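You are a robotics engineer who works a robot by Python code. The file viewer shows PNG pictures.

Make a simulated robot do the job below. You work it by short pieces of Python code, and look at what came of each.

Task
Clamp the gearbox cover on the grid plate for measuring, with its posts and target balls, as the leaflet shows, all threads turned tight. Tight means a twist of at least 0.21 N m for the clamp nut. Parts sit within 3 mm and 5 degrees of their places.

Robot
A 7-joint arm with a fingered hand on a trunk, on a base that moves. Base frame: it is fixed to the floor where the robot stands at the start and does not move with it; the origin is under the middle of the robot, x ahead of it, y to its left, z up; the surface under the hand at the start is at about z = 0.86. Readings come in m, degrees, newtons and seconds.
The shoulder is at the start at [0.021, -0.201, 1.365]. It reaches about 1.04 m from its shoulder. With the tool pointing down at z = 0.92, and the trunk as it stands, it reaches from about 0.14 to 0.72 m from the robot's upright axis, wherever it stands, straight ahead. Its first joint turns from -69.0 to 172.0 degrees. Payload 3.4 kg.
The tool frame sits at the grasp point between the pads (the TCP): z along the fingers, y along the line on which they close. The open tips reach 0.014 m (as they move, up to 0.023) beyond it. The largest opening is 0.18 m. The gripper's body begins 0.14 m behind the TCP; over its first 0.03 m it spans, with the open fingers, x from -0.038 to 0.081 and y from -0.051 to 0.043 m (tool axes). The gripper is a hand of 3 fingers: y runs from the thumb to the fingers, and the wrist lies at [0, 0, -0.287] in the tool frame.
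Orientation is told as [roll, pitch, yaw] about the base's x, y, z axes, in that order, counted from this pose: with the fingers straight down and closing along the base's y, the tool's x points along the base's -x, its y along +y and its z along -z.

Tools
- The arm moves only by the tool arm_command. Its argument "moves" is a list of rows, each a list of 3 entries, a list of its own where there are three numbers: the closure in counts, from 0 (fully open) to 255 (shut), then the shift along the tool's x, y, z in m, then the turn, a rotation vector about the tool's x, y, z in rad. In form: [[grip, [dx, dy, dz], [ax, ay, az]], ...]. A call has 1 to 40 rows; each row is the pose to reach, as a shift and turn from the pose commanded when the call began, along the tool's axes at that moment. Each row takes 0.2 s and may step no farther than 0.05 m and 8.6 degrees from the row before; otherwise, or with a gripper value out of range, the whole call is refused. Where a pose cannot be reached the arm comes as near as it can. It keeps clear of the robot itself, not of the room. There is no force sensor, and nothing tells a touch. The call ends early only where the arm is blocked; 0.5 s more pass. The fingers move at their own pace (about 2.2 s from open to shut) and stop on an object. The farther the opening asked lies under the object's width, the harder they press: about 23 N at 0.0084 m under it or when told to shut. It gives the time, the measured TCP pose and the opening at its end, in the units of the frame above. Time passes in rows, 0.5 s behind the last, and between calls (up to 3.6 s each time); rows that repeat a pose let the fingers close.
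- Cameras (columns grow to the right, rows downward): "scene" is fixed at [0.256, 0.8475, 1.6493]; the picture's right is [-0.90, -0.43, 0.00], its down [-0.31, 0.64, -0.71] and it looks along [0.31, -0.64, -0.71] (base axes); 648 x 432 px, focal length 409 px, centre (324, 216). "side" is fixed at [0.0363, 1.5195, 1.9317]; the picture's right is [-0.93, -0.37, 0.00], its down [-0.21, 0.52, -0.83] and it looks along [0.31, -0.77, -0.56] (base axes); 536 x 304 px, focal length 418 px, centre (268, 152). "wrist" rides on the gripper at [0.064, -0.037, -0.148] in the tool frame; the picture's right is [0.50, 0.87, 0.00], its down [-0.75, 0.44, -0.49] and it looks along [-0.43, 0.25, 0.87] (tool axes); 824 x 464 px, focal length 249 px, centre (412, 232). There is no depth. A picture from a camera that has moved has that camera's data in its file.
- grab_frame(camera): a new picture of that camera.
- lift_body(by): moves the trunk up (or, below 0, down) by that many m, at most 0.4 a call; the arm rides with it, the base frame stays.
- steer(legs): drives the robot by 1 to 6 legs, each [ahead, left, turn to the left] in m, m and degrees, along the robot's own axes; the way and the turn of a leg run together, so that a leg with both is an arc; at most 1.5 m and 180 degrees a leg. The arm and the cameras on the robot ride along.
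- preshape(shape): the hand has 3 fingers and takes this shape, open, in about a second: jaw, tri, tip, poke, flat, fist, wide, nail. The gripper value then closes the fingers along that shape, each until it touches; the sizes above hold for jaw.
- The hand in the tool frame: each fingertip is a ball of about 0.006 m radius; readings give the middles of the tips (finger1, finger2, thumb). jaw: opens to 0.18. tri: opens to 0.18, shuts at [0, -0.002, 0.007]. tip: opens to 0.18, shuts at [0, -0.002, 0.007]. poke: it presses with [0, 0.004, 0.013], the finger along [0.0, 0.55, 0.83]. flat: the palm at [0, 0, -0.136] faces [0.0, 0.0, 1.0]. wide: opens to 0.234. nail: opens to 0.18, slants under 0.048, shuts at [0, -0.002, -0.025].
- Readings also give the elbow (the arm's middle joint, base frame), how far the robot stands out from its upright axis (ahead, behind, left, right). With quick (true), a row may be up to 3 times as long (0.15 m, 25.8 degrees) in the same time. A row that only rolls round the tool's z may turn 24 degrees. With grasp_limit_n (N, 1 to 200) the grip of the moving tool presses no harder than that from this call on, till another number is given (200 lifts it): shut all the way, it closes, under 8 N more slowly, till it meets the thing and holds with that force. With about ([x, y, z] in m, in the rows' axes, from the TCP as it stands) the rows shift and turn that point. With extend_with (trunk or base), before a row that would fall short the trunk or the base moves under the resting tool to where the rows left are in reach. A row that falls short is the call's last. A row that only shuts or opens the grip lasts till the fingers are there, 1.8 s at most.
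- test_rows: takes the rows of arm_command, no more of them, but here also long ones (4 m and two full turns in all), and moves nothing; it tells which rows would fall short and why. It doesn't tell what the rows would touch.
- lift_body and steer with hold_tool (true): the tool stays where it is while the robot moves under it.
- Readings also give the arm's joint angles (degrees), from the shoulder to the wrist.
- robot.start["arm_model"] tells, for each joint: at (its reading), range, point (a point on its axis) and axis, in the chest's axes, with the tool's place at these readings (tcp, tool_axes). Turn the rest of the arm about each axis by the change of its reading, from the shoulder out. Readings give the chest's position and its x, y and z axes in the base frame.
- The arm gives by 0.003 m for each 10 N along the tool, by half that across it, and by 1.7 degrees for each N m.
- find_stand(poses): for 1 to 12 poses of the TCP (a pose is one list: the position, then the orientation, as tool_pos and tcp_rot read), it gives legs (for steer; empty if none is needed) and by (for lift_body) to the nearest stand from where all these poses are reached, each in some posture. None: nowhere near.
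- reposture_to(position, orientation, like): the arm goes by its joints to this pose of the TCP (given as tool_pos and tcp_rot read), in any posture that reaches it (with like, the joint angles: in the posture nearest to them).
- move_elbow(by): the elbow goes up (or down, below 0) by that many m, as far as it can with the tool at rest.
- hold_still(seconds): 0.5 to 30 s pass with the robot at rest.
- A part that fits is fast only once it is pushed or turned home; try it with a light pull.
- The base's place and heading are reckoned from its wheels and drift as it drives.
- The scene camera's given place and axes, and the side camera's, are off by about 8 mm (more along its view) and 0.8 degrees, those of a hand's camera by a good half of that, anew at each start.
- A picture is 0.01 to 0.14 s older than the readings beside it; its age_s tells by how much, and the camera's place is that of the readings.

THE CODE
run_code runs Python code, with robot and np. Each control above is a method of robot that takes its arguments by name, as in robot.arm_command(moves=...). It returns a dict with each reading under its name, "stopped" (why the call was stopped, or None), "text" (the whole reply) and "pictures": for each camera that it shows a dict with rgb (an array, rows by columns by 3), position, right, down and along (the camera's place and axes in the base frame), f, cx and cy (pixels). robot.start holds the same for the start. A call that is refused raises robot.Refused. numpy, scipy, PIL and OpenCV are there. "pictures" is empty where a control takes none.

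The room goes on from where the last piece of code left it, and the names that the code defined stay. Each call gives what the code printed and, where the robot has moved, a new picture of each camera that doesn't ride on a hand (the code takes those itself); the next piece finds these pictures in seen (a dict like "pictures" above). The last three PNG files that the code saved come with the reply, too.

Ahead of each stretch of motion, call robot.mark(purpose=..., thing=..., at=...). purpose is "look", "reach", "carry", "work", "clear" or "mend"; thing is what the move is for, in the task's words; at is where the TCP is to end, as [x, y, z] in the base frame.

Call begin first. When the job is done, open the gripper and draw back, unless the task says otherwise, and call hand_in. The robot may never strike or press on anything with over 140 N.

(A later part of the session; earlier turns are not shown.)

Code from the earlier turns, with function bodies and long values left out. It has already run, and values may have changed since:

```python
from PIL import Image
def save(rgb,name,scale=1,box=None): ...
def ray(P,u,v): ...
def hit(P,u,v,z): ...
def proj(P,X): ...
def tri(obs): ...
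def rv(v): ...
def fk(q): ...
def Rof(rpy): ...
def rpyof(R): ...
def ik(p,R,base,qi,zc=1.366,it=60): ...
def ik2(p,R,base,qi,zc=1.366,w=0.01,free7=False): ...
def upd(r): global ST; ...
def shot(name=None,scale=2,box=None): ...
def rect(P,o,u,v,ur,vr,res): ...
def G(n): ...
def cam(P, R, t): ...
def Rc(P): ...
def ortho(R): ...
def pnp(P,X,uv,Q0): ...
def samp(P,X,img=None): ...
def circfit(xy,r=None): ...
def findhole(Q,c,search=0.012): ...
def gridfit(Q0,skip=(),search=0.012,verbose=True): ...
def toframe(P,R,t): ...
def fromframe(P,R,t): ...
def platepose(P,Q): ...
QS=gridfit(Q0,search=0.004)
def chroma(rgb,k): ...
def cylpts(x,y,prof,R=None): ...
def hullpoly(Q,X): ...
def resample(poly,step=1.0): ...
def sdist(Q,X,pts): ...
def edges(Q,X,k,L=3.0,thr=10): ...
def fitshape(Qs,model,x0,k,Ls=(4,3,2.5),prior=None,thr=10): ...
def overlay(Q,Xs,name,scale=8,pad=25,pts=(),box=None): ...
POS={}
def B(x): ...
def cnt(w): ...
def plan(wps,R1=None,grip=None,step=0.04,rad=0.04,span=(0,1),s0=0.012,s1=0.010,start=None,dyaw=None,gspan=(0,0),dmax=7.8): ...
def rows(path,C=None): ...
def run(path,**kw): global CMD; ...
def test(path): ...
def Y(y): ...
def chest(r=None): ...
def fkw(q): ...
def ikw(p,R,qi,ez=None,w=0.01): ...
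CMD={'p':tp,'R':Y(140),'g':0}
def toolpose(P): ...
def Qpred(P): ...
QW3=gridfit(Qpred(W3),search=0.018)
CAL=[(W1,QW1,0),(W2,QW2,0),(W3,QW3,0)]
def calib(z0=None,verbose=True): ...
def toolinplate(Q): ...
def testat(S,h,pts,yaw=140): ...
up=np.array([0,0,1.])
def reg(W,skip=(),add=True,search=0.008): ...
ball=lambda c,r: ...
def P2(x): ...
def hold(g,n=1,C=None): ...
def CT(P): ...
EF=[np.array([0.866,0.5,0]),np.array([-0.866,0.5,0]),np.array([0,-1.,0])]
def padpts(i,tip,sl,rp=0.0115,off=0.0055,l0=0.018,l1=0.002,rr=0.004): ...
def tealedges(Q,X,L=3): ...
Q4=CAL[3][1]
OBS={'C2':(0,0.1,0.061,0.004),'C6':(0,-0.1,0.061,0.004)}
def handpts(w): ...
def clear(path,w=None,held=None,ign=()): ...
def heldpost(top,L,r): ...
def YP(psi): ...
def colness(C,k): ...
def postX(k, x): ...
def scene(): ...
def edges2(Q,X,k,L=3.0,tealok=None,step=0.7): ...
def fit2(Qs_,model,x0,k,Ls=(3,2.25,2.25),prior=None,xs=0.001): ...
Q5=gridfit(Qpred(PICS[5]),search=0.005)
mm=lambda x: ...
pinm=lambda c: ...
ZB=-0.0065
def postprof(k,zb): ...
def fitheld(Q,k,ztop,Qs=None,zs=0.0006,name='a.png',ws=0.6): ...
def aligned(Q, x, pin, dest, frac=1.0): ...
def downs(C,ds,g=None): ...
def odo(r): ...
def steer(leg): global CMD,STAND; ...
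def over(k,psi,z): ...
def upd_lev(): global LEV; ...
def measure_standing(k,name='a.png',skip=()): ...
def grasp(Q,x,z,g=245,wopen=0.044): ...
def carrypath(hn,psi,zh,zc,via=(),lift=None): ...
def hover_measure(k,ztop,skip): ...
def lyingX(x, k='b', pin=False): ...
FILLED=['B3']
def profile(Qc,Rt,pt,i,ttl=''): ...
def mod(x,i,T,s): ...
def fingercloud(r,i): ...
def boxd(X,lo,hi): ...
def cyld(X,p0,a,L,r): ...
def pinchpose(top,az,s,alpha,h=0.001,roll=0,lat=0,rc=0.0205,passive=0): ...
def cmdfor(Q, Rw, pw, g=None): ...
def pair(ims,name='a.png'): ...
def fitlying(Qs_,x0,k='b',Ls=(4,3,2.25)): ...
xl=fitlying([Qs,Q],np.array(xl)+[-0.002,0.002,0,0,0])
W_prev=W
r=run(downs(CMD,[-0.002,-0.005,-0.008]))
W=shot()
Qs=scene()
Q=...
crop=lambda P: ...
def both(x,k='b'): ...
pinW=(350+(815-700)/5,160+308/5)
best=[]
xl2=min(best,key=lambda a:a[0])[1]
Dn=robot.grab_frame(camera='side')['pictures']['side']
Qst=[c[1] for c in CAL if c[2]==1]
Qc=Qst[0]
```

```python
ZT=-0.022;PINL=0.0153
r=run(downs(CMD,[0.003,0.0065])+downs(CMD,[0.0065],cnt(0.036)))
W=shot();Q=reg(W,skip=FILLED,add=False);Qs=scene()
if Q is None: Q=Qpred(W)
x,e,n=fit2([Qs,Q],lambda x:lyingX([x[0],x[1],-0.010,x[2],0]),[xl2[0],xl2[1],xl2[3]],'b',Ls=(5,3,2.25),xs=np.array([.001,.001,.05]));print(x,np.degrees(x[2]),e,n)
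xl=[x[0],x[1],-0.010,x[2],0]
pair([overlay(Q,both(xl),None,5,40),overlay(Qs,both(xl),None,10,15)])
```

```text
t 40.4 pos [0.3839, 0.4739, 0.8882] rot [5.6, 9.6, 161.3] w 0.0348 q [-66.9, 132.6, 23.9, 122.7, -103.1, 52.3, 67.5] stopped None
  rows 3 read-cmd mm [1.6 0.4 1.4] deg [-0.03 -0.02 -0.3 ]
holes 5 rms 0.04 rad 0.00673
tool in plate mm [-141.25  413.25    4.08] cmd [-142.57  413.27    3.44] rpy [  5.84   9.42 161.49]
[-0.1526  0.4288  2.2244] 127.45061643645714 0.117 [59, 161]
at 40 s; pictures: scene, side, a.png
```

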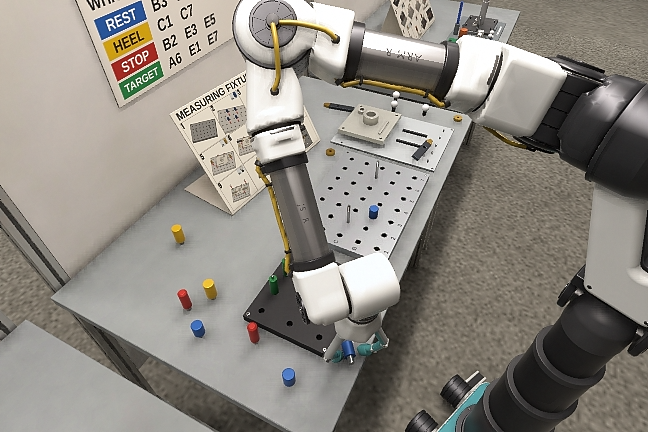

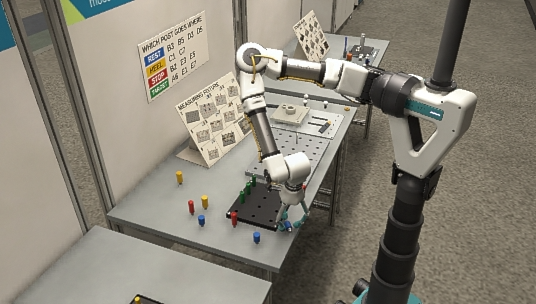

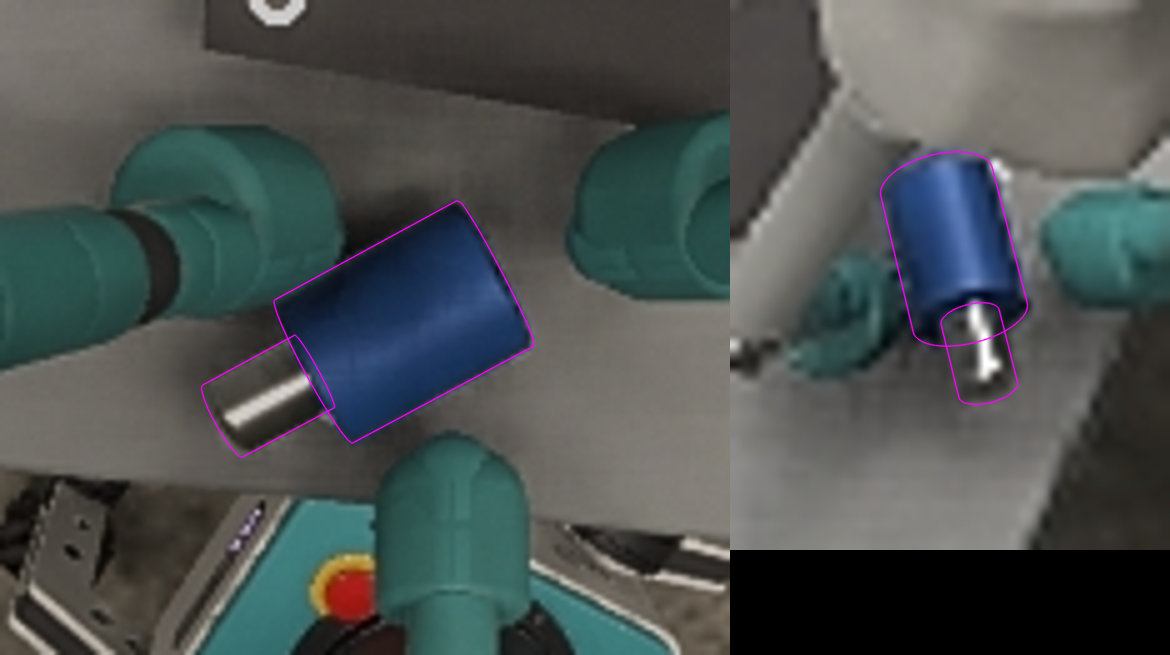

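```python
az=xl[3];a_=np.array([np.cos(az),np.sin(az),0]);top=np.array(xl[:3])-0.030*a_
Rg,pg=pinchpose(top,az,0.0225,-11,h=-0.003,rc=0.0185)
A=cmdfor(Q,Rg,pg);print(pg*1000)
p=downs(A,[-0.006,-0.003,0]);print(test(p).split('\n')[0]);r=run(p);print(r['fingertips'])
W=shot();Q=reg(W,skip=FILLED,add=False);Qs=scene()
if Q is None: Q=Qpred(W)
pair([overlay(Q,both(xl),None,5,40),overlay(Qs,both(xl),None,10,15)])
```

```text
[-143.3184  416.6543   -4.3637]
every row is in reach
t 41.3 pos [0.3792, 0.4777, 0.8792] rot [5.2, 9.8, 157.8] w 0.0348 q [-66.3, 136.7, 21.0, 121.7, -101.7, 48.1, 72.2] stopped None
  rows 3 read-cmd mm [-1.   0.7  0.9] deg [ 0.03 -0.17 -0.21]
[[0.0209, 0.0119, 0.0083], [-0.0213, 0.0124, 0.0078], [-0.0004, -0.0256, 0.0081]]
few holes ['A1', 'A2', 'B1']
at 41 s; pictures: scene, side, a.png
```

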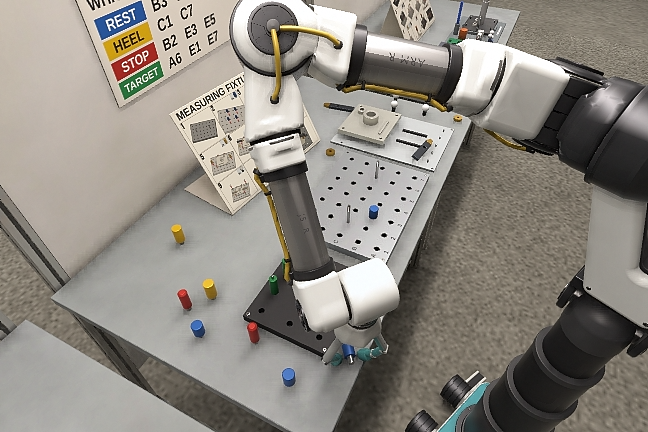

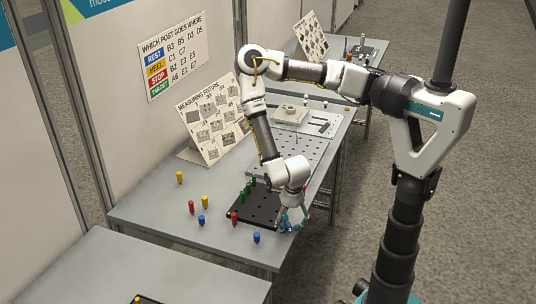

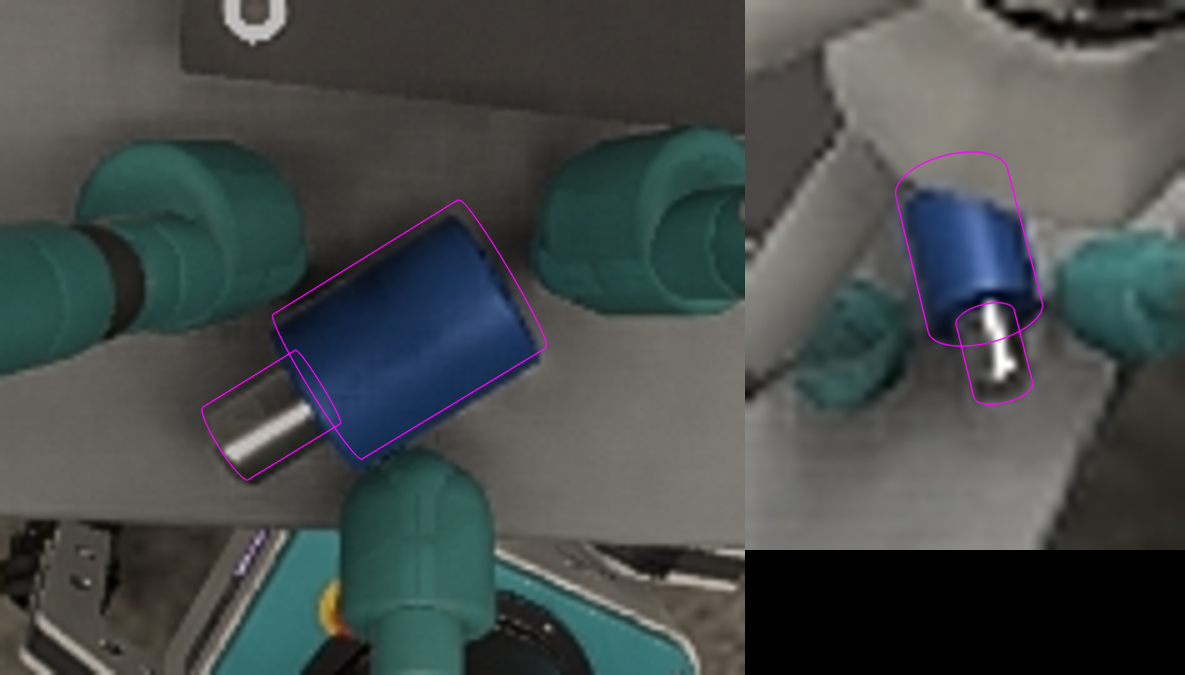

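```python
r=run(hold(255,1),grasp_limit_n=6);T=np.array(r['fingertips']);print(T,np.linalg.norm(T[1]-T[2])/2)
W_prev=shot()
r=run(downs(CMD,[-0.002,-0.005,-0.009,-0.012]));T=np.array(r['fingertips']);print(T,np.linalg.norm(T[1]-T[2])/2)
W=shot();Q=reg(W,skip=FILLED,add=False);Qs=scene()
if Q is None: Q=Qpred(W)
xl2=fitlying([Qs,Q],np.array(xl)+[0,0,0.011,0,0],Ls=(5,3,2.25))
pair([crop(W_prev),crop(W),overlay(Qs,both(xl2),None,10,15)])
```

```text
t 42.4 pos [0.3795, 0.4777, 0.8791] rot [5.2, 9.8, 157.8] w 0.0226 q [-66.4, 136.7, 21.0, 121.6, -101.7, 48.1, 72.1] stopped None
  rows 1 read-cmd mm [-0.7  0.7  0.8] deg [ 0.03 -0.17 -0.21]
[[ 0.0128  0.0079  0.0068]
 [-0.0152  0.0097  0.0072]
 [-0.0008 -0.0172  0.0074]] 0.015256228236363011
t 43.8 pos [0.3797, 0.4774, 0.8916] rot [5.2, 9.8, 157.9] w 0.0226 q [-64.2, 136.1, 20.6, 122.8, -100.4, 49.0, 71.2] stopped None
  rows 4 read-cmd mm [-0.5  0.4  1.3] deg [ 0.03 -0.17 -0.11]
[[ 0.0128  0.0079  0.0068]
 [-0.0163  0.01    0.0071]
 [-0.0004 -0.0176  0.0072]] 0.01592623621575418
holes 4 rms 0.077 rad 0.00672
tool in plate mm [-143.54  416.86    7.79] cmd [-144.64  416.67    6.99] rpy [  5.44   9.71 158.09]
lying [-155.9  430.2    1.3] az 127.1 dip 0.4 0.138 [36, 100]
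at 44 s; pictures: scene, side, a.png
```

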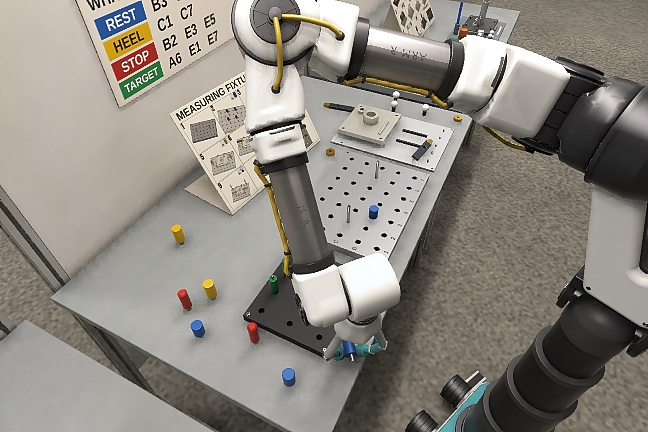

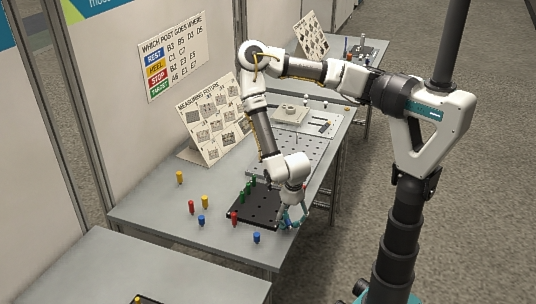

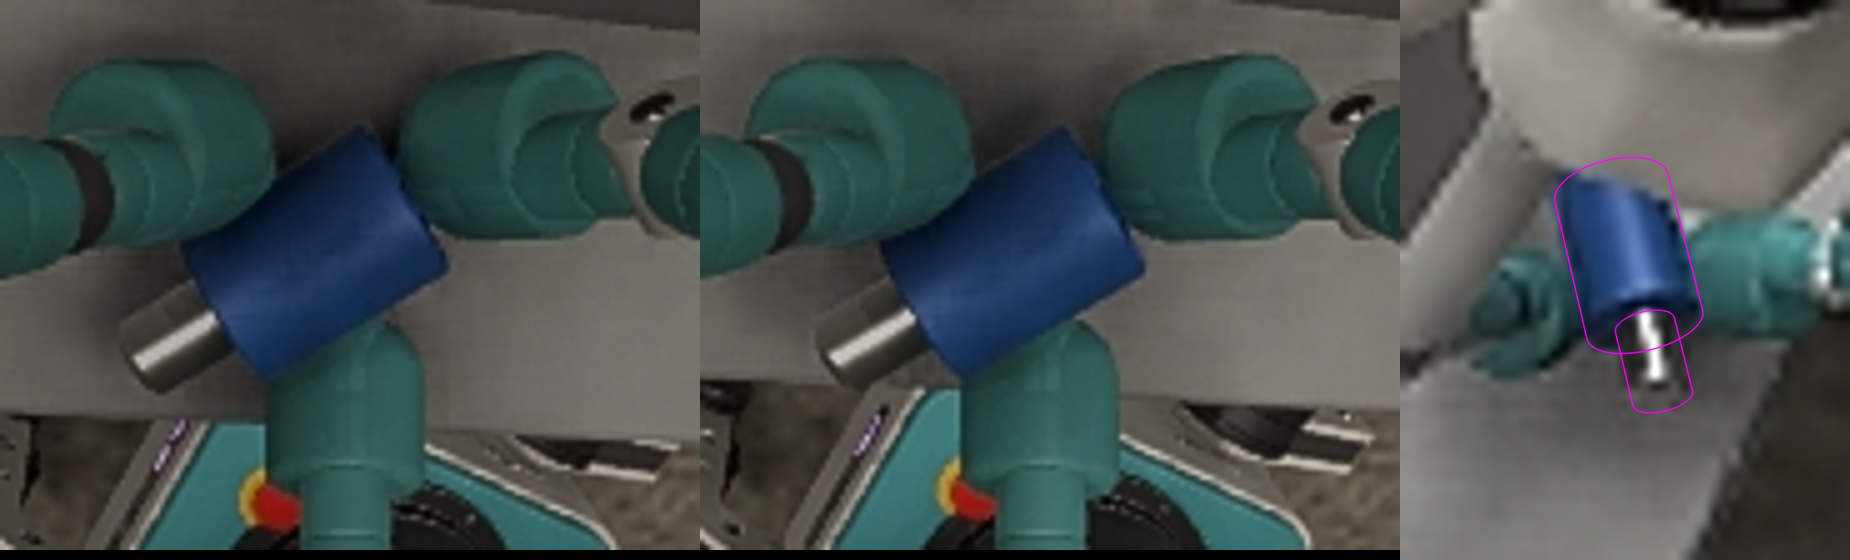

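```python
Rt,pt=toolinplate(Q)
def lyR(x):
    a=np.array([np.cos(x[3])*np.cos(x[4]),np.sin(x[3])*np.cos(x[4]),-np.sin(x[4])]);u=np.cross(up,a);u/=np.linalg.norm(u);return np.array([u,np.cross(-a,u),-a]).T
def moved(Rt,pt,R0,p0,R1,p1): # tool pose after the part goes from (R0,p0) to (R1,p1)
    D=R1@R0.T;return D@Rt,p1+D@(pt-p0)
xd=np.array([0.103,0.075,0.012,np.pi,0])
R1,p1=moved(Rt,pt,lyR(xl2),xl2[:3],lyR(xd),xd[:3]);A1=cmdfor(Q,R1,p1+0.012*up)
pc=plan([CMD['p']+0.03*up+[0.012,0,0],B([-0.03,0.28,0.085]),B([0.06,0.15,0.085]),A1['p']+0.03*up,A1['p']],A1['R'],span=(0.15,0.85),step=0.035,s0=0.008,s1=0.008)
clear(pc,0.024,np.array([[0,0,0.004,0.03]]));print(len(pc),test(pc).split('\n')[0])
top=np.array([0.133,0.075,0.012]);R2,p2=pinchpose(top,np.pi,0.013,28,h=-0.001,rc=0.018);A2=cmdfor(Q,R2,p2)
Xs=p2+np.vstack([fingercloud(0.024,i) for i in range(3)])@R2.T;print('plate',boxd(Xs,[-0.135,-0.185,-0.03],[0.135,0.185,0]).min(),'table',Xs[:,2].min()-ZT)
xg=np.array([0.103,0.075,0.012,np.pi,0])
for lean in (180,160,210):
    R3,p3=moved(R2,p2,lyR(xg),xg[:3],lyR([0,0,0,np.radians(lean),np.pi/2-1e-6]),G('B5')+0.022*up);A3=cmdfor(Q,R3,p3)
    pp=pc+plan([A2['p']],A2['R'],start=A1)
    q=plan([A2['p']+0.07*up,A3['p']+0.07*up,A3['p']],A3['R'],start=A2,span=(0.15,0.85))
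    print(lean,np.round(R3[:,2],2),len(q),test(pp[2::3]+[A2]+q[1::2]+downs(A3,[0,0.02])).split('\n')[0])
```

```text
clearance mm {'b2': -30, 'g1': 26, 'C2': 35, 'g2': 56}
16 every row is in reach
plate 0.00380239447592246 table 0.002302792633802557
180 [ 0.88 -0.   -0.47] 16 would fall short: row 13, 14, 15, 16, 17, 18 (row 13: joint 2, 5 at its end (1 is at the shoulder); short by 0.008 m and 4.0 degrees; another posture of the arm reaches the last pose; with extend_with the robot looks for a place from which the rows are in reach)
160 [ 0.83 -0.3  -0.47] 16 would fall short: row 14, 15, 16, 17, 18 (row 14: joint 2, 4, 5 at its end (1 is at the shoulder); short by 0.029 m and 12.0 degrees; another posture of the arm reaches the last pose; with extend_with the robot looks for a place from which the rows are in reach)
210 [ 0.76  0.44 -0.47] 17 would fall short: row 15, 16, 17, 18 (row 15: joint 2, 3 at its end (1 is at the shoulder); short by 0.031 m and 12.0 degrees; another posture of the arm reaches the last pose; with extend_with the robot looks for a place from which the rows are in reach)
at 44 s; pictures: scene, side
```

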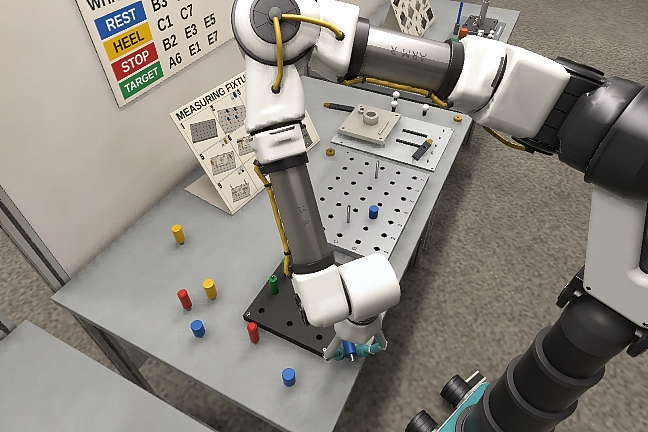

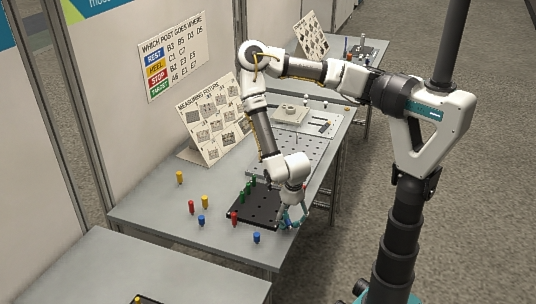

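```python
OBS.pop('b2',None)
for hn,lean in [('D3',270),('D3',250),('D3',300),('D5',290),('D5',270),('D5',90),('D3',90),('D5',120),('B5',225),('B5',240),('D3',180),('D5',170)]:
    R3,p3=moved(R2,p2,lyR(xg),xg[:3],lyR([0,0,0,np.radians(lean),np.pi/2-1e-6]),G(hn)+0.022*up);A3=cmdfor(Q,R3,p3)
    q=plan([A2['p']+0.07*up,A3['p']+0.07*up,A3['p']],A3['R'],start=A2,span=(0.15,0.85))
    print(hn,lean,len(q),test(pc[3::4]+[A2]+q[1::2]+downs(A3,[0,0.02])).split('\n')[0][:150])
```

```text
D3 270 19 every row is in reach
D3 250 18 every row is in reach
D3 300 21 every row is in reach
D5 290 21 would fall short: row 14, 15, 17 (row 14: joint 6 at its end (1 is at the shoulder); short by 0.01 m and 7.0 degrees; the last pose is in reach with t
D5 270 20 would fall short: row 14, 15, 16, 17 (row 14: joint 3, 5 at its end (1 is at the shoulder); short by 0.011 m and 4.0 degrees; another posture of the a
D5 90 20 would fall short: row 11, 12, 13, 14, 15, 16, 17 (row 11: joint 2, 5 at its end (1 is at the shoulder); short by 0.013 m and 10.0 degrees; another pos
D3 90 19 would fall short: row 10, 11, 12, 13, 14, 15, 16 (row 10: joint 2, 5 at its end (1 is at the shoulder); short by 0.011 m and 11.0 degrees; another pos
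D5 120 18 every row is in reach
B5 225 17 would fall short: row 12, 13, 14, 15 (row 12: joint 2, 3 at its end (1 is at the shoulder); short by 0.018 m and 7.0 degrees; another posture of the a
B5 240 18 would fall short: row 13, 14, 15, 16 (row 13: joint 2, 3 at its end (1 is at the shoulder); short by 0.023 m and 6.0 degrees; another posture of the a
D3 180 15 would fall short: row 11, 12, 13, 14 (row 11: joint 2, 5 at its end (1 is at the shoulder); short by 0.016 m and 11.0 degrees; another posture of the 
D5 170 16 would fall short: row 11, 12, 13, 14, 15 (row 11: joint 2, 5 at its end (1 is at the shoulder); short by 0.015 m and 8.0 degrees; another posture of t
at 44 s; pictures: scene, side
```

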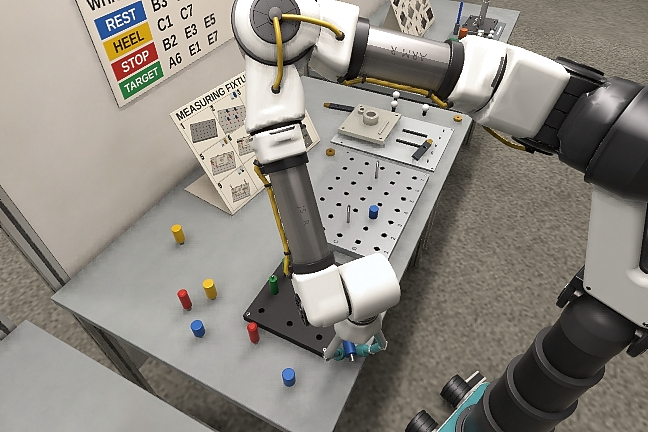

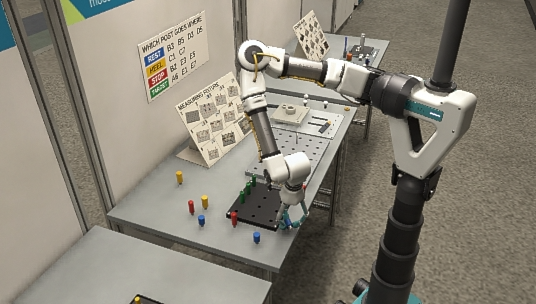

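```python
xd=np.array([0.111,0.153,0.012,1.5*np.pi,0])
R1,p1=moved(Rt,pt,lyR(xl2),xl2[:3],lyR(xd),xd[:3]);A1=cmdfor(Q,R1,p1+0.008*up)
pc=plan([CMD['p']+0.035*up+[0.015,0,0],B([-0.03,0.28,0.092]),B([0.06,0.18,0.092]),A1['p']+0.035*up,A1['p']],A1['R'],span=(0.15,0.85),step=0.035,s0=0.008,s1=0.007,dyaw=140)
c=clear(pc,0.024,np.array([[0,0,0.004,0.03]]))
top=np.array([0.111,0.183,0.012]);R2,p2=pinchpose(top,1.5*np.pi,0.013,28,h=-0.001,rc=0.018);A2=cmdfor(Q,R2,p2)
R3,p3=moved(R2,p2,lyR(xd),xd[:3],lyR([0,0,0,np.radians(275),np.pi/2-1e-6]),G('D3')+0.022*up);A3=cmdfor(Q,R3,p3)
q=plan([A2['p']+0.07*up,A3['p']+0.05*up,A3['p']],A3['R'],start=A2,span=(0.15,0.85))
t=test(pc[2::3]+[A1,A2]+q[1::2]+downs(A3,[0,0.02]));print(len(pc),t.split('\n')[0][:200])
if t.startswith('every') and c>0.008:
    robot.mark(purpose='mend',thing='rest post',at=[float(a) for a in B(p1)])
    r=run(pc);print(r['fingertips'])
    W=shot();Q=reg(W,skip=FILLED);Qs=scene()
    xl2=fitlying([Qs,Q],xd+[0,0,0.008,0,0],Ls=(6,4,2.25))
    pair([overlay(Q,both(xl2),None,5,50),overlay(Qs,both(xl2),None,10,15)])
```

```text
clearance mm {'g1': 22, 'g2': 49, 'C2': 55, 'b3': 62}
25 would fall short: row 10, 11, 12 (row 10: joint 2, 5 at its end (1 is at the shoulder); short by 0.006 m and 14.0 degrees; another posture of the arm reaches the last pose; with extend_with the robot
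at 44 s; pictures: scene, side
```

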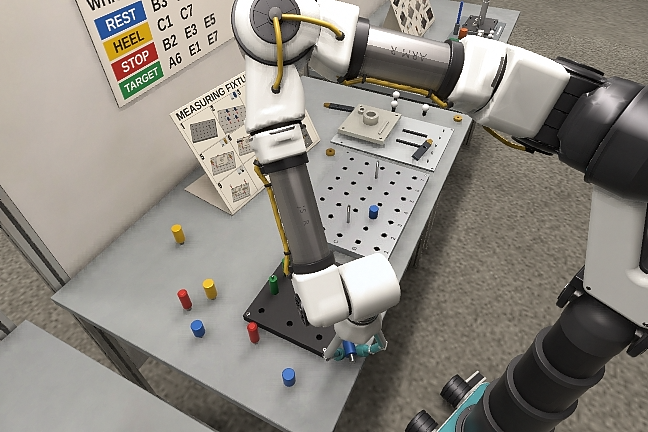

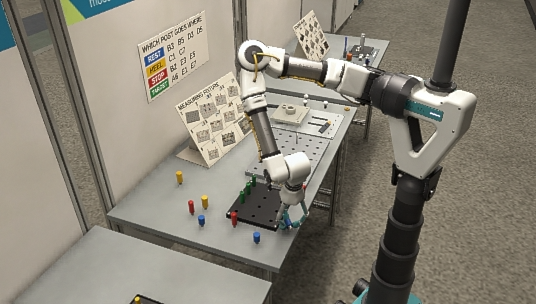

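```python
xd=np.array([0.102,0.075,0.012,np.pi,0])
R1,p1=moved(Rt,pt,lyR(xl2),xl2[:3],lyR(xd),xd[:3]);A1=cmdfor(Q,R1,p1+0.008*up)
pc=plan([CMD['p']+0.035*up+[0.015,0,0],B([-0.03,0.28,0.088]),B([0.06,0.15,0.088]),A1['p']+0.035*up,A1['p']],A1['R'],span=(0.15,0.85),step=0.035,s0=0.008,s1=0.007)
c=clear(pc,0.024,np.array([[0,0,0.004,0.03]]));t=test(pc);print(t.split('\n')[0])
if t.startswith('every') and c>0.008:
    robot.mark(purpose='mend',thing='rest post',at=[float(a) for a in B(p1)])
    r=run(pc);print(r['fingertips'])
    W=shot();Q=reg(W,skip=FILLED);Qs=scene()
    xl2=fitlying([Qs,Q],xd+[0,0,0.008,0,0],Ls=(6,4,2.25))
    pair([overlay(Q,both(xl2),None,5,50),overlay(Qs,both(xl2),None,10,15)])
```

```text
clearance mm {'g1': 28, 'C2': 37, 'g2': 57, 'b3': 62}
every row is in reach
t 47.7 pos [0.6412, 0.1345, 0.9084] rot [5.0, 9.3, -149.3] w 0.0222 q [-28.9, 125.8, -67.8, 105.4, -111.8, -13.5, -15.9] stopped None
  rows 17 read-cmd mm [-1.3 -1.2  0.3] deg [-0.02  0.16 -0.22]
[[0.0122, 0.0074, 0.0068], [-0.0161, 0.0095, 0.0071], [-0.0004, -0.0176, 0.0072]]
holes 19 rms 0.12 rad 0.00677
tool in plate mm [118.17  74.21  24.26] cmd [119.04  76.61  25.61] rpy [   5.12    9.25 -149.06]
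lying [100.   73.3  19.1] az 179.6 dip -2.2 0.126 [15, 122]
at 48 s; pictures: scene, side, a.png
```

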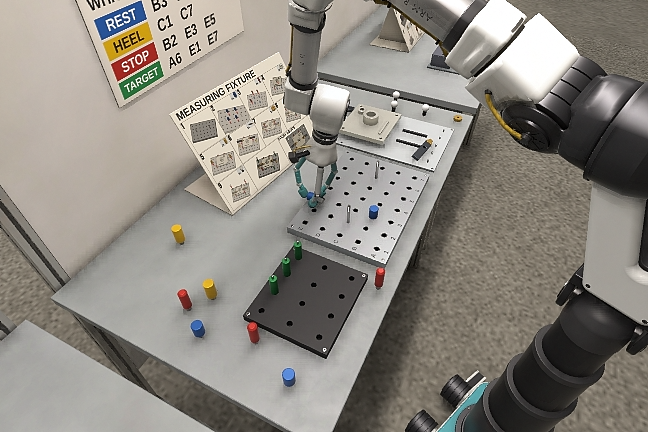

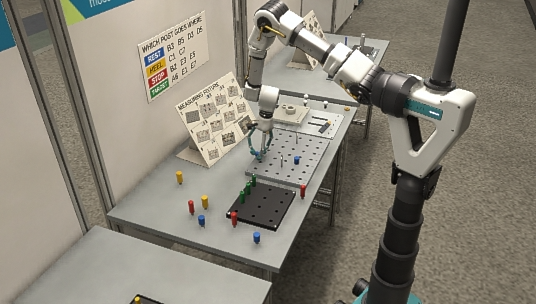

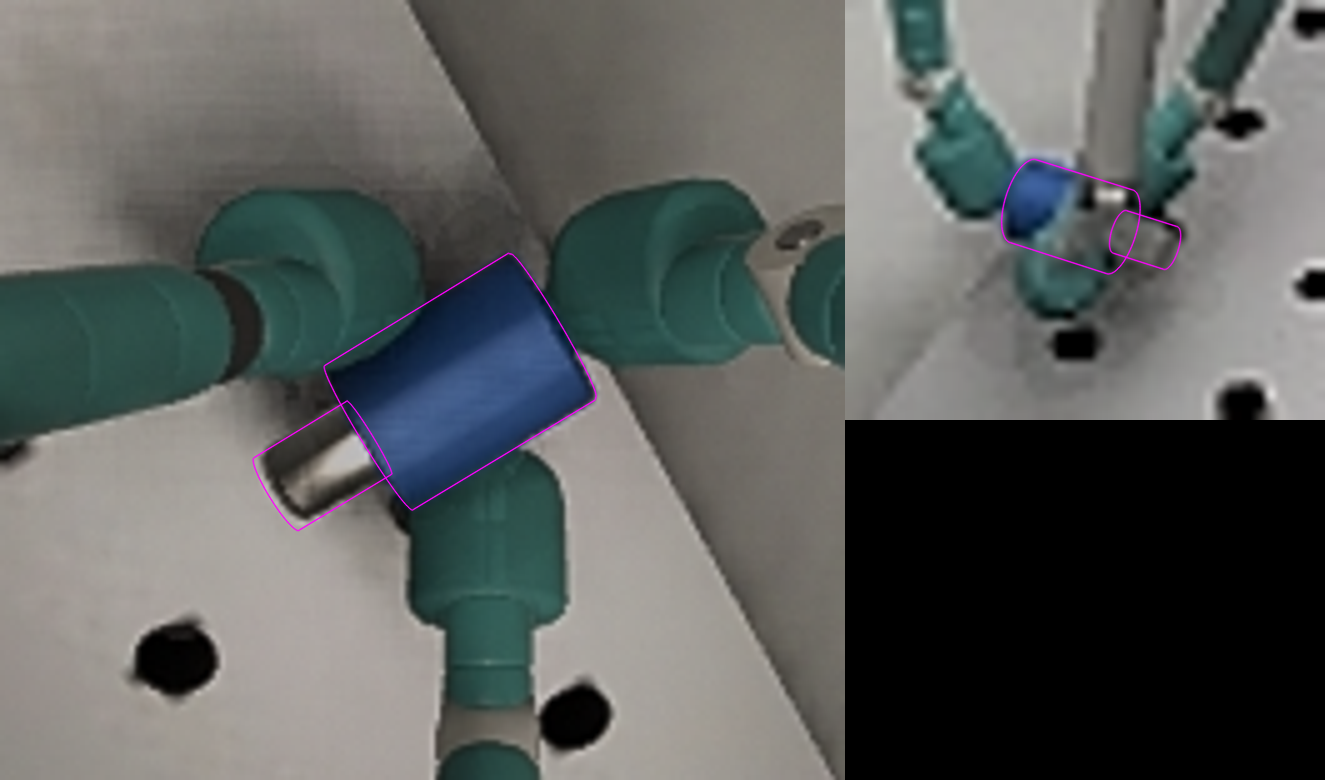

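```python
PINL=0.0143
Rt,pt=toolinplate(Q)
xd=np.array([0.103,0.075,0.0118,np.pi,0])
R1,p1=moved(Rt,pt,lyR(xl2),xl2[:3],lyR(xd),xd[:3]);A1=cmdfor(Q,R1,p1)
p=downs(A1,[-0.004,-0.0015,0,0])+downs(A1,[0],cnt(0.037))
r=run(p);print(r['fingertips'])
W=shot();Q=reg(W,skip=FILLED,add=False);Qs=scene()
x,e,n=fit2([Qs,Q],lambda x:lyingX([x[0],x[1],0.012,x[2],0]),[xd[0],xd[1],xd[3]],'b',Ls=(6,4,2.25),xs=np.array([.001,.001,.05]));print(x,np.degrees(x[2]),e,n)
xl=np.array([x[0],x[1],0.012,x[2],0]);az=xl[3];a_=np.array([np.cos(az),np.sin(az),0]);top=xl[:3]-0.030*a_
path=[]
for t in np.linspace(0,1,7)[1:]:
    R2,p2=pinchpose(top,az,0.0215+(0.013-0.0215)*t,-11+37*t,h=-0.0008-0.0005*t,rc=0.018)
    Xs=p2+np.vstack([fingercloud(0.0245,i) for i in range(3)])@R2.T
    print(round(t,2),'plate',round(boxd(Xs,[-0.135,-0.185,-0.03],[0.135,0.185,0]).min()*1000,1),'table',round((Xs[:,2].min()-ZT)*1000,1),'post',round(cyld(Xs,top,a_,0.03,0.012).min()*1000,1))
    path.append(cmdfor(Q,R2,p2))
print(test(path).split('\n')[0])
pair([overlay(Q,both(xl),None,4,50),overlay(Qs,both(xl),None,10,15)])
```

```text
t 49.6 pos [0.6436, 0.1366, 0.8999] rot [6.1, 11.0, -148.5] w 0.0362 q [-20.3, 123.1, -71.4, 105.7, -108.3, -8.2, -24.0] stopped None
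  rows 5 read-cmd mm [-1.7 -1.  -1.6] deg [-0.05  0.31 -0.03]
[[0.0212, 0.0126, 0.0061], [-0.0224, 0.0125, 0.007], [0.0004, -0.025, 0.0071]]
holes 18 rms 0.115 rad 0.00674
tool in plate mm [121.05  76.1   17.38] cmd [121.87  78.44  19.  ] rpy [   6.26   11.04 -148.38]
[0.1032 0.0745 3.1636] 181.25844849548787 0.139 [24, 194]
0.17 plate -0.1 table 21.9 post 3.3
0.33 plate 0.7 table 21.5 post 3.3
0.5 plate 1.5 table 16.7 post 3.3
0.67 plate 2.3 table 12.0 post 3.4
0.83 plate 3.0 table 7.4 post 3.4
1.0 plate 3.5 table 3.1 post 3.4
every row is in reach
at 50 s; pictures: scene, side, a.png
```

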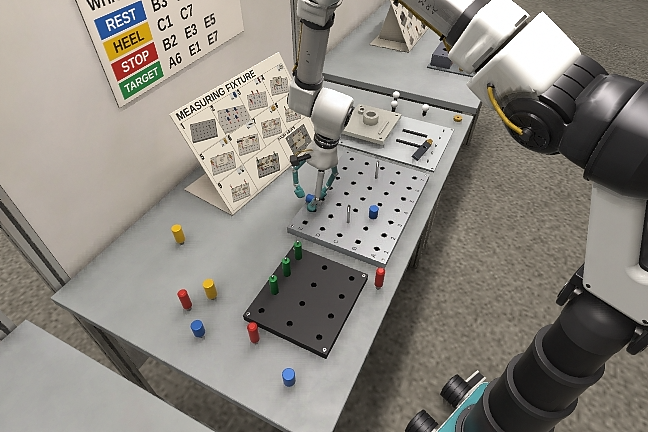

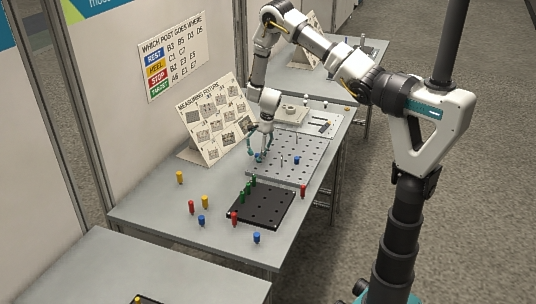

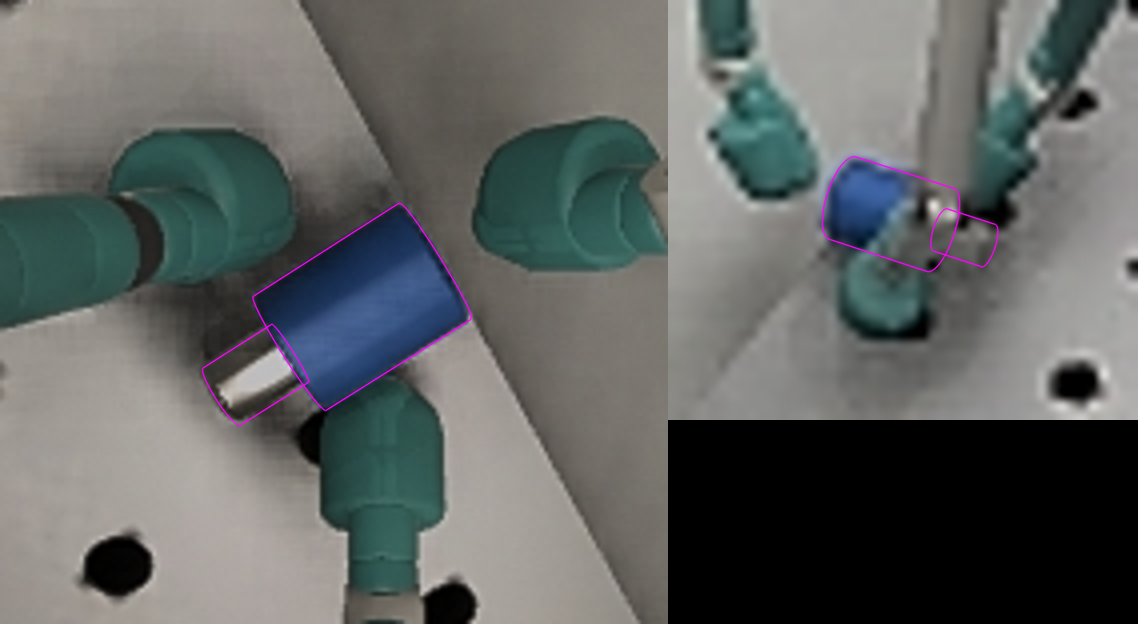

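```python
path=[]
for t in np.linspace(0,1,10)[1:]:
    R2,p2=pinchpose(top,az,0.0215+(0.013-0.0215)*t,-11+37*t,h=-0.0008+0.002*np.sin(np.pi*t),rc=0.018);path.append(cmdfor(Q,R2,p2))
r=run(path);print(r['fingertips'],'want',p2*1000,rpyof(R2))
W=shot();Q=reg(W,skip=FILLED,add=False);Qs=scene()
x,e,n=fit2([Qs,Q],lambda x:lyingX([x[0],x[1],0.012,x[2],0]),[xl[0],xl[1],xl[3]],'b',Ls=(6,4,2.25),xs=np.array([.001,.001,.05]));print(x,np.degrees(x[2]),e,n)
xl=np.array([x[0],x[1],0.012,x[2],0])
pair([overlay(Q,both(xl),None,4,50),overlay(Qs,both(xl),None,10,15)])
```

```text
t 52.1 pos [0.6545, 0.1351, 0.8958] rot [-14.0, -22.0, -146.5] w 0.0362 q [-65.2, 120.6, -40.9, 69.4, -160.2, -61.8, 42.0] stopped None
  rows 9 read-cmd mm [-1.1 -1.4 -1.9] deg [ 0.14  0.08 -0.45]
[[0.0212, 0.0126, 0.0061], [-0.0224, 0.0125, 0.007], [0.0, -0.024, 0.0072]] want [131.351   75.079   13.5463] [ -13.705   -22.3114 -146.0264]
holes 20 rms 0.101 rad 0.00652
tool in plate mm [130.66  75.23  13.32] cmd [132.17  77.41  15.16] rpy [ -13.94  -21.93 -146.28]
[0.1032 0.0747 3.1513] 180.5544185170016 0.194 [33, 156]
at 52 s; pictures: scene, side, a.png
```

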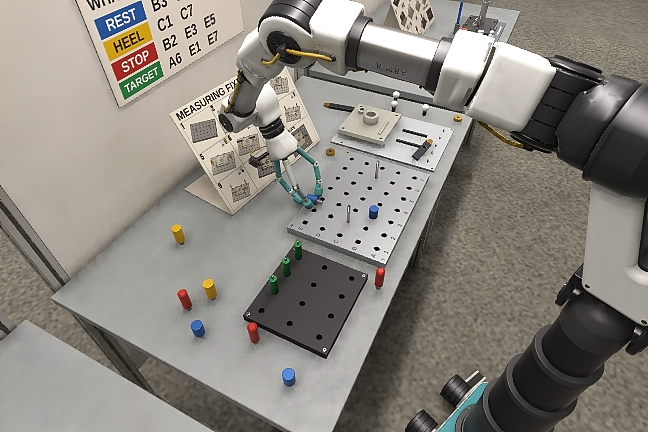

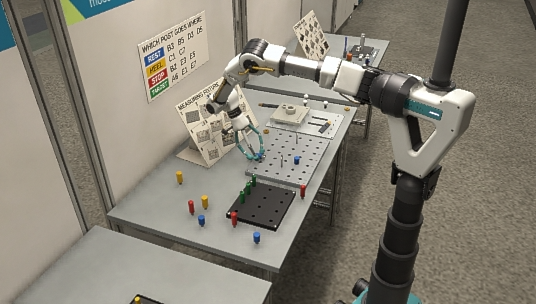

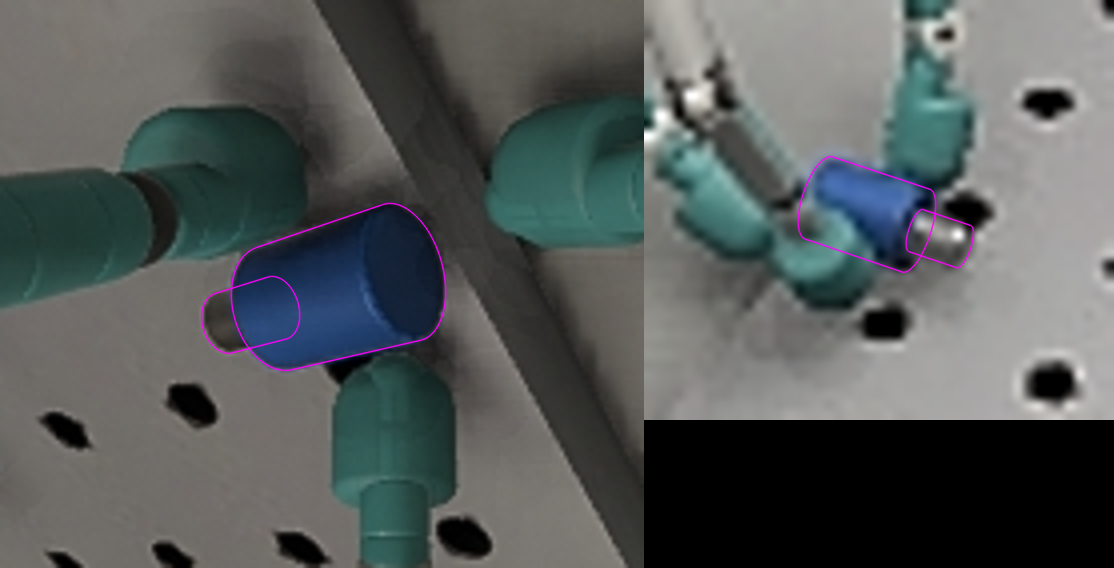

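```python
Rt,pt=toolinplate(Q)
for lean in (270,250,290):
    R3,p3=moved(Rt,pt,lyR(xl),xl[:3],lyR([0,0,0,np.radians(lean),np.pi/2-1e-6]),G('D3')+0.022*up);A3=cmdfor(Q,R3,p3)
    q=plan([CMD['p']+0.07*up,A3['p']+0.05*up,A3['p']],A3['R'],span=(0.15,0.85));print(lean,test(q+downs(A3,[0.02])).split('\n')[0][:160])
r=run(hold(255,1),grasp_limit_n=6);T=np.array(r['fingertips']);print(T,np.linalg.norm(T[1]-T[2])/2)
W_prev=shot()
r=run(downs(CMD,[-0.002,-0.006,-0.011,-0.015]));T=np.array(r['fingertips']);print(T,np.linalg.norm(T[1]-T[2])/2)
W=shot();Q=reg(W,skip=FILLED,add=False);Qs=scene()
xl2=fitlying([Qs,Q],np.array(xl)+[0,0,0.015,0,0],Ls=(5,3,2.25))
pair([crop(W_prev),overlay(Q,both(xl2),None,5,30),overlay(Qs,both(xl2),None,10,15)])
```

```text
270 every row is in reach
250 every row is in reach
290 every row is in reach
t 53.5 pos [0.6547, 0.1349, 0.8959] rot [-14.0, -21.9, -146.5] w 0.0232 q [-65.0, 120.7, -41.1, 69.6, -160.0, -61.6, 41.8] stopped None
  rows 1 read-cmd mm [-0.9 -1.6 -1.8] deg [ 0.19  0.   -0.45]
[[ 0.0093  0.0055  0.0066]
 [-0.0151  0.0104  0.0077]
 [ 0.     -0.0194  0.0071]] 0.016706361063977996
t 54.8 pos [0.655, 0.1349, 0.9111] rot [-14.0, -21.8, -146.4] w 0.0223 q [-62.7, 121.9, -44.1, 70.8, -159.1, -62.4, 40.9] stopped None
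  rows 4 read-cmd mm [-0.6 -1.6 -1.6] deg [ 0.25 -0.08 -0.35]
[[ 0.0076  0.0061  0.0049]
 [-0.0162  0.0085  0.0067]
 [ 0.     -0.0194  0.0071]] 0.01613234328918152
holes 21 rms 0.084 rad 0.00654
tool in plate mm [130.65  75.    28.43] cmd [132.17  77.41  30.16] rpy [ -13.89  -21.71 -146.28]
lying [103.   73.6  26. ] az 181.8 dip 1.5 0.103 [28, 106]
at 55 s; pictures: scene, side, a.png
```

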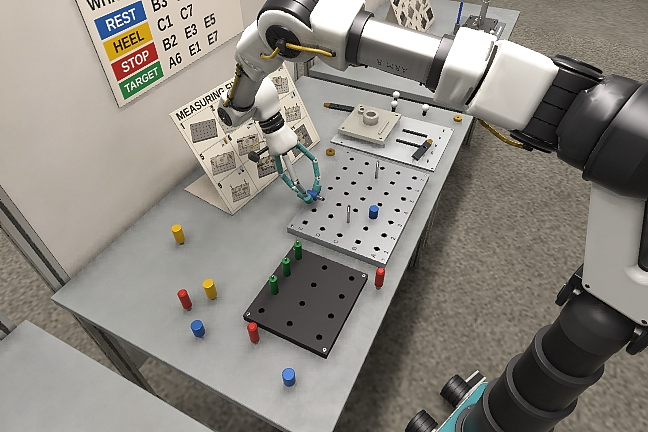

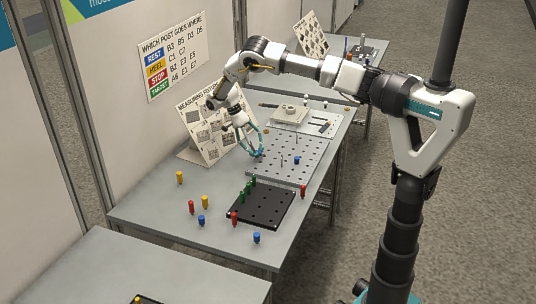

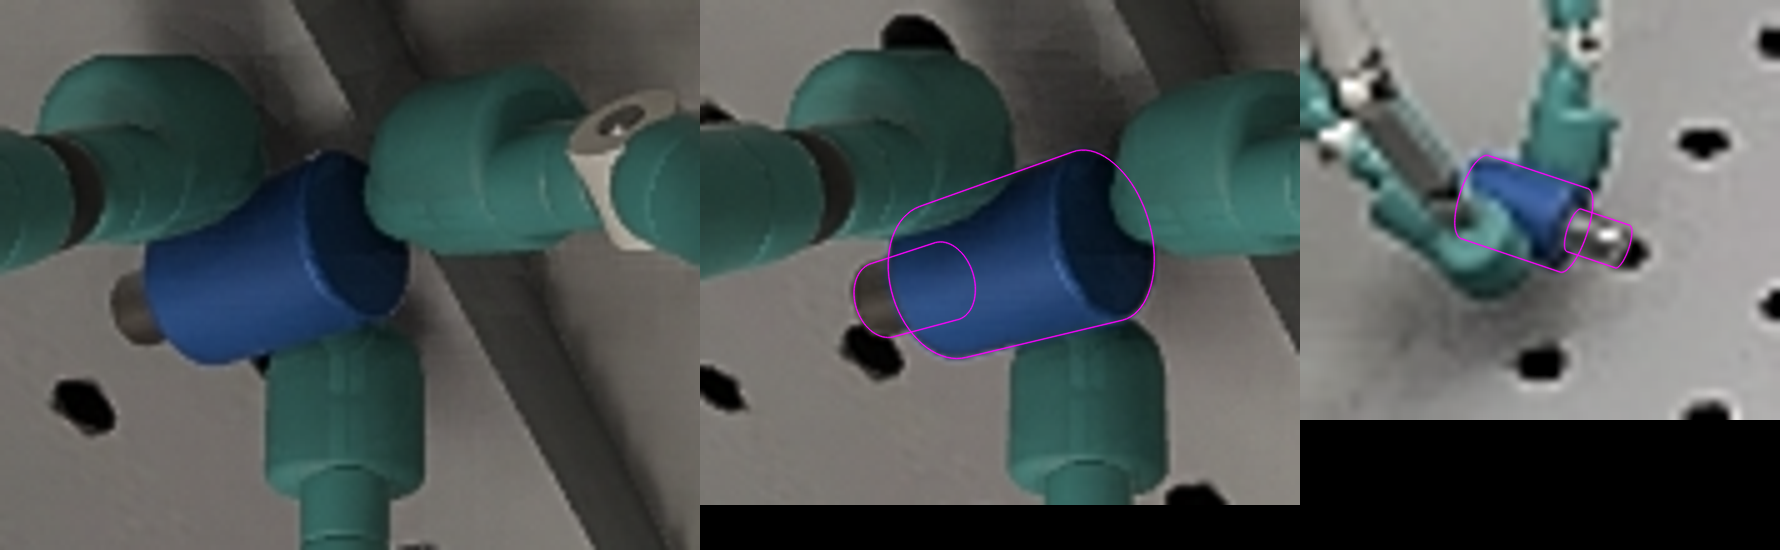

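```python
_hp=handpts
def handpts(w):
    H=_hp(w);pip=min(0.078,0.058+(w/2+0.005-0.016)*0.5)
    ex=[np.r_[e*(pip+(0.03-pip)*t)+up*(-0.069-0.075*t),0.012] for e in EF for t in (0.25,0.5,0.75,1)]
    ex+=[[0,0,z,0.052] for z in(-0.175,-0.21,-0.25)]+[[0,0,-0.29,0.075],[0.075,-0.043,-0.165,0.03]]
    return np.vstack([H,ex])
Rt,pt=toolinplate(Q)
R3,p3=moved(Rt,pt,lyR(xl2),xl2[:3],lyR([0,0,0,np.radians(278),np.pi/2-1e-6]),G('D3')+0.022*up);A3=cmdfor(Q,R3,p3)
q=plan([CMD['p']+0.055*up,A3['p']+0.045*up,A3['p']],A3['R'],span=(0.1,0.85),s1=0.007)
c=clear(q+downs(A3,[0.022]),0.024);t=test(q+downs(A3,[0.022]));print(t.split('\n')[0])
Xs=p3-0.022*up+np.vstack([fingercloud(0.019,i) for i in range(3)])@R3.T;print('lowest finger when seated',Xs[:,2].min())
if t.startswith('every') and c>0.008:
    robot.mark(purpose='carry',thing='rest post',at=[float(a) for a in B(p3-0.022*up)])
    r=run(q);print(r['fingertips'])
    W=shot('b.png',1);Q=reg(W,skip=FILLED,add=False);Qs=scene()
    x,e,n=fit2([Qs,Q],lambda x:postX('b',x),[*(G('D3')+0.022*up),0,0],'b',Ls=(6,4,2.25,2.25),xs=np.array([.001,.001,.001,.05,.05]));print(x[:3]*1000,np.degrees(x[3:]),e,n)
    def pinX(x): return cylpts(0,0,[(-PINL,0.006),(0,0.006)])@rv([x[3],x[4],0]).T+x[:3]
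    pair([overlay(Q,[postX('b',x),pinX(x)],None,6,30),overlay(Qs,[postX('b',x),pinX(x)],None,14,12)])
```

```text
clearance mm {'C6': 31, 'C2': 42, 'B3': 51, 'g1': 133}
every row is in reach
lowest finger when seated 0.0006920183112556939
t 59.0 pos [0.5731, 0.1075, 0.9329] rot [43.9, 51.0, -30.8] w 0.0218 q [8.3, 87.8, -131.7, 57.0, -111.3, -105.1, -107.2] stopped None
  rows 19 read-cmd mm [-1.5 -2.5 -1.1] deg [ 0.15  0.14 -0.09]
[[0.0094, 0.0049, 0.0071], [-0.0162, 0.0085, 0.0067], [0.0, -0.0194, 0.0071]]
holes 7 rms 0.084 rad 0.00681
tool in plate mm [49.18 47.54 49.08] cmd [51.27 50.66 51.51] rpy [ 44.25  50.97 -30.55]
[49.5816 48.737  20.5438] [-4.9912 -0.2753] 0.117 [23, 110]
at 59 s; pictures: scene, side, b.png, a.png
```

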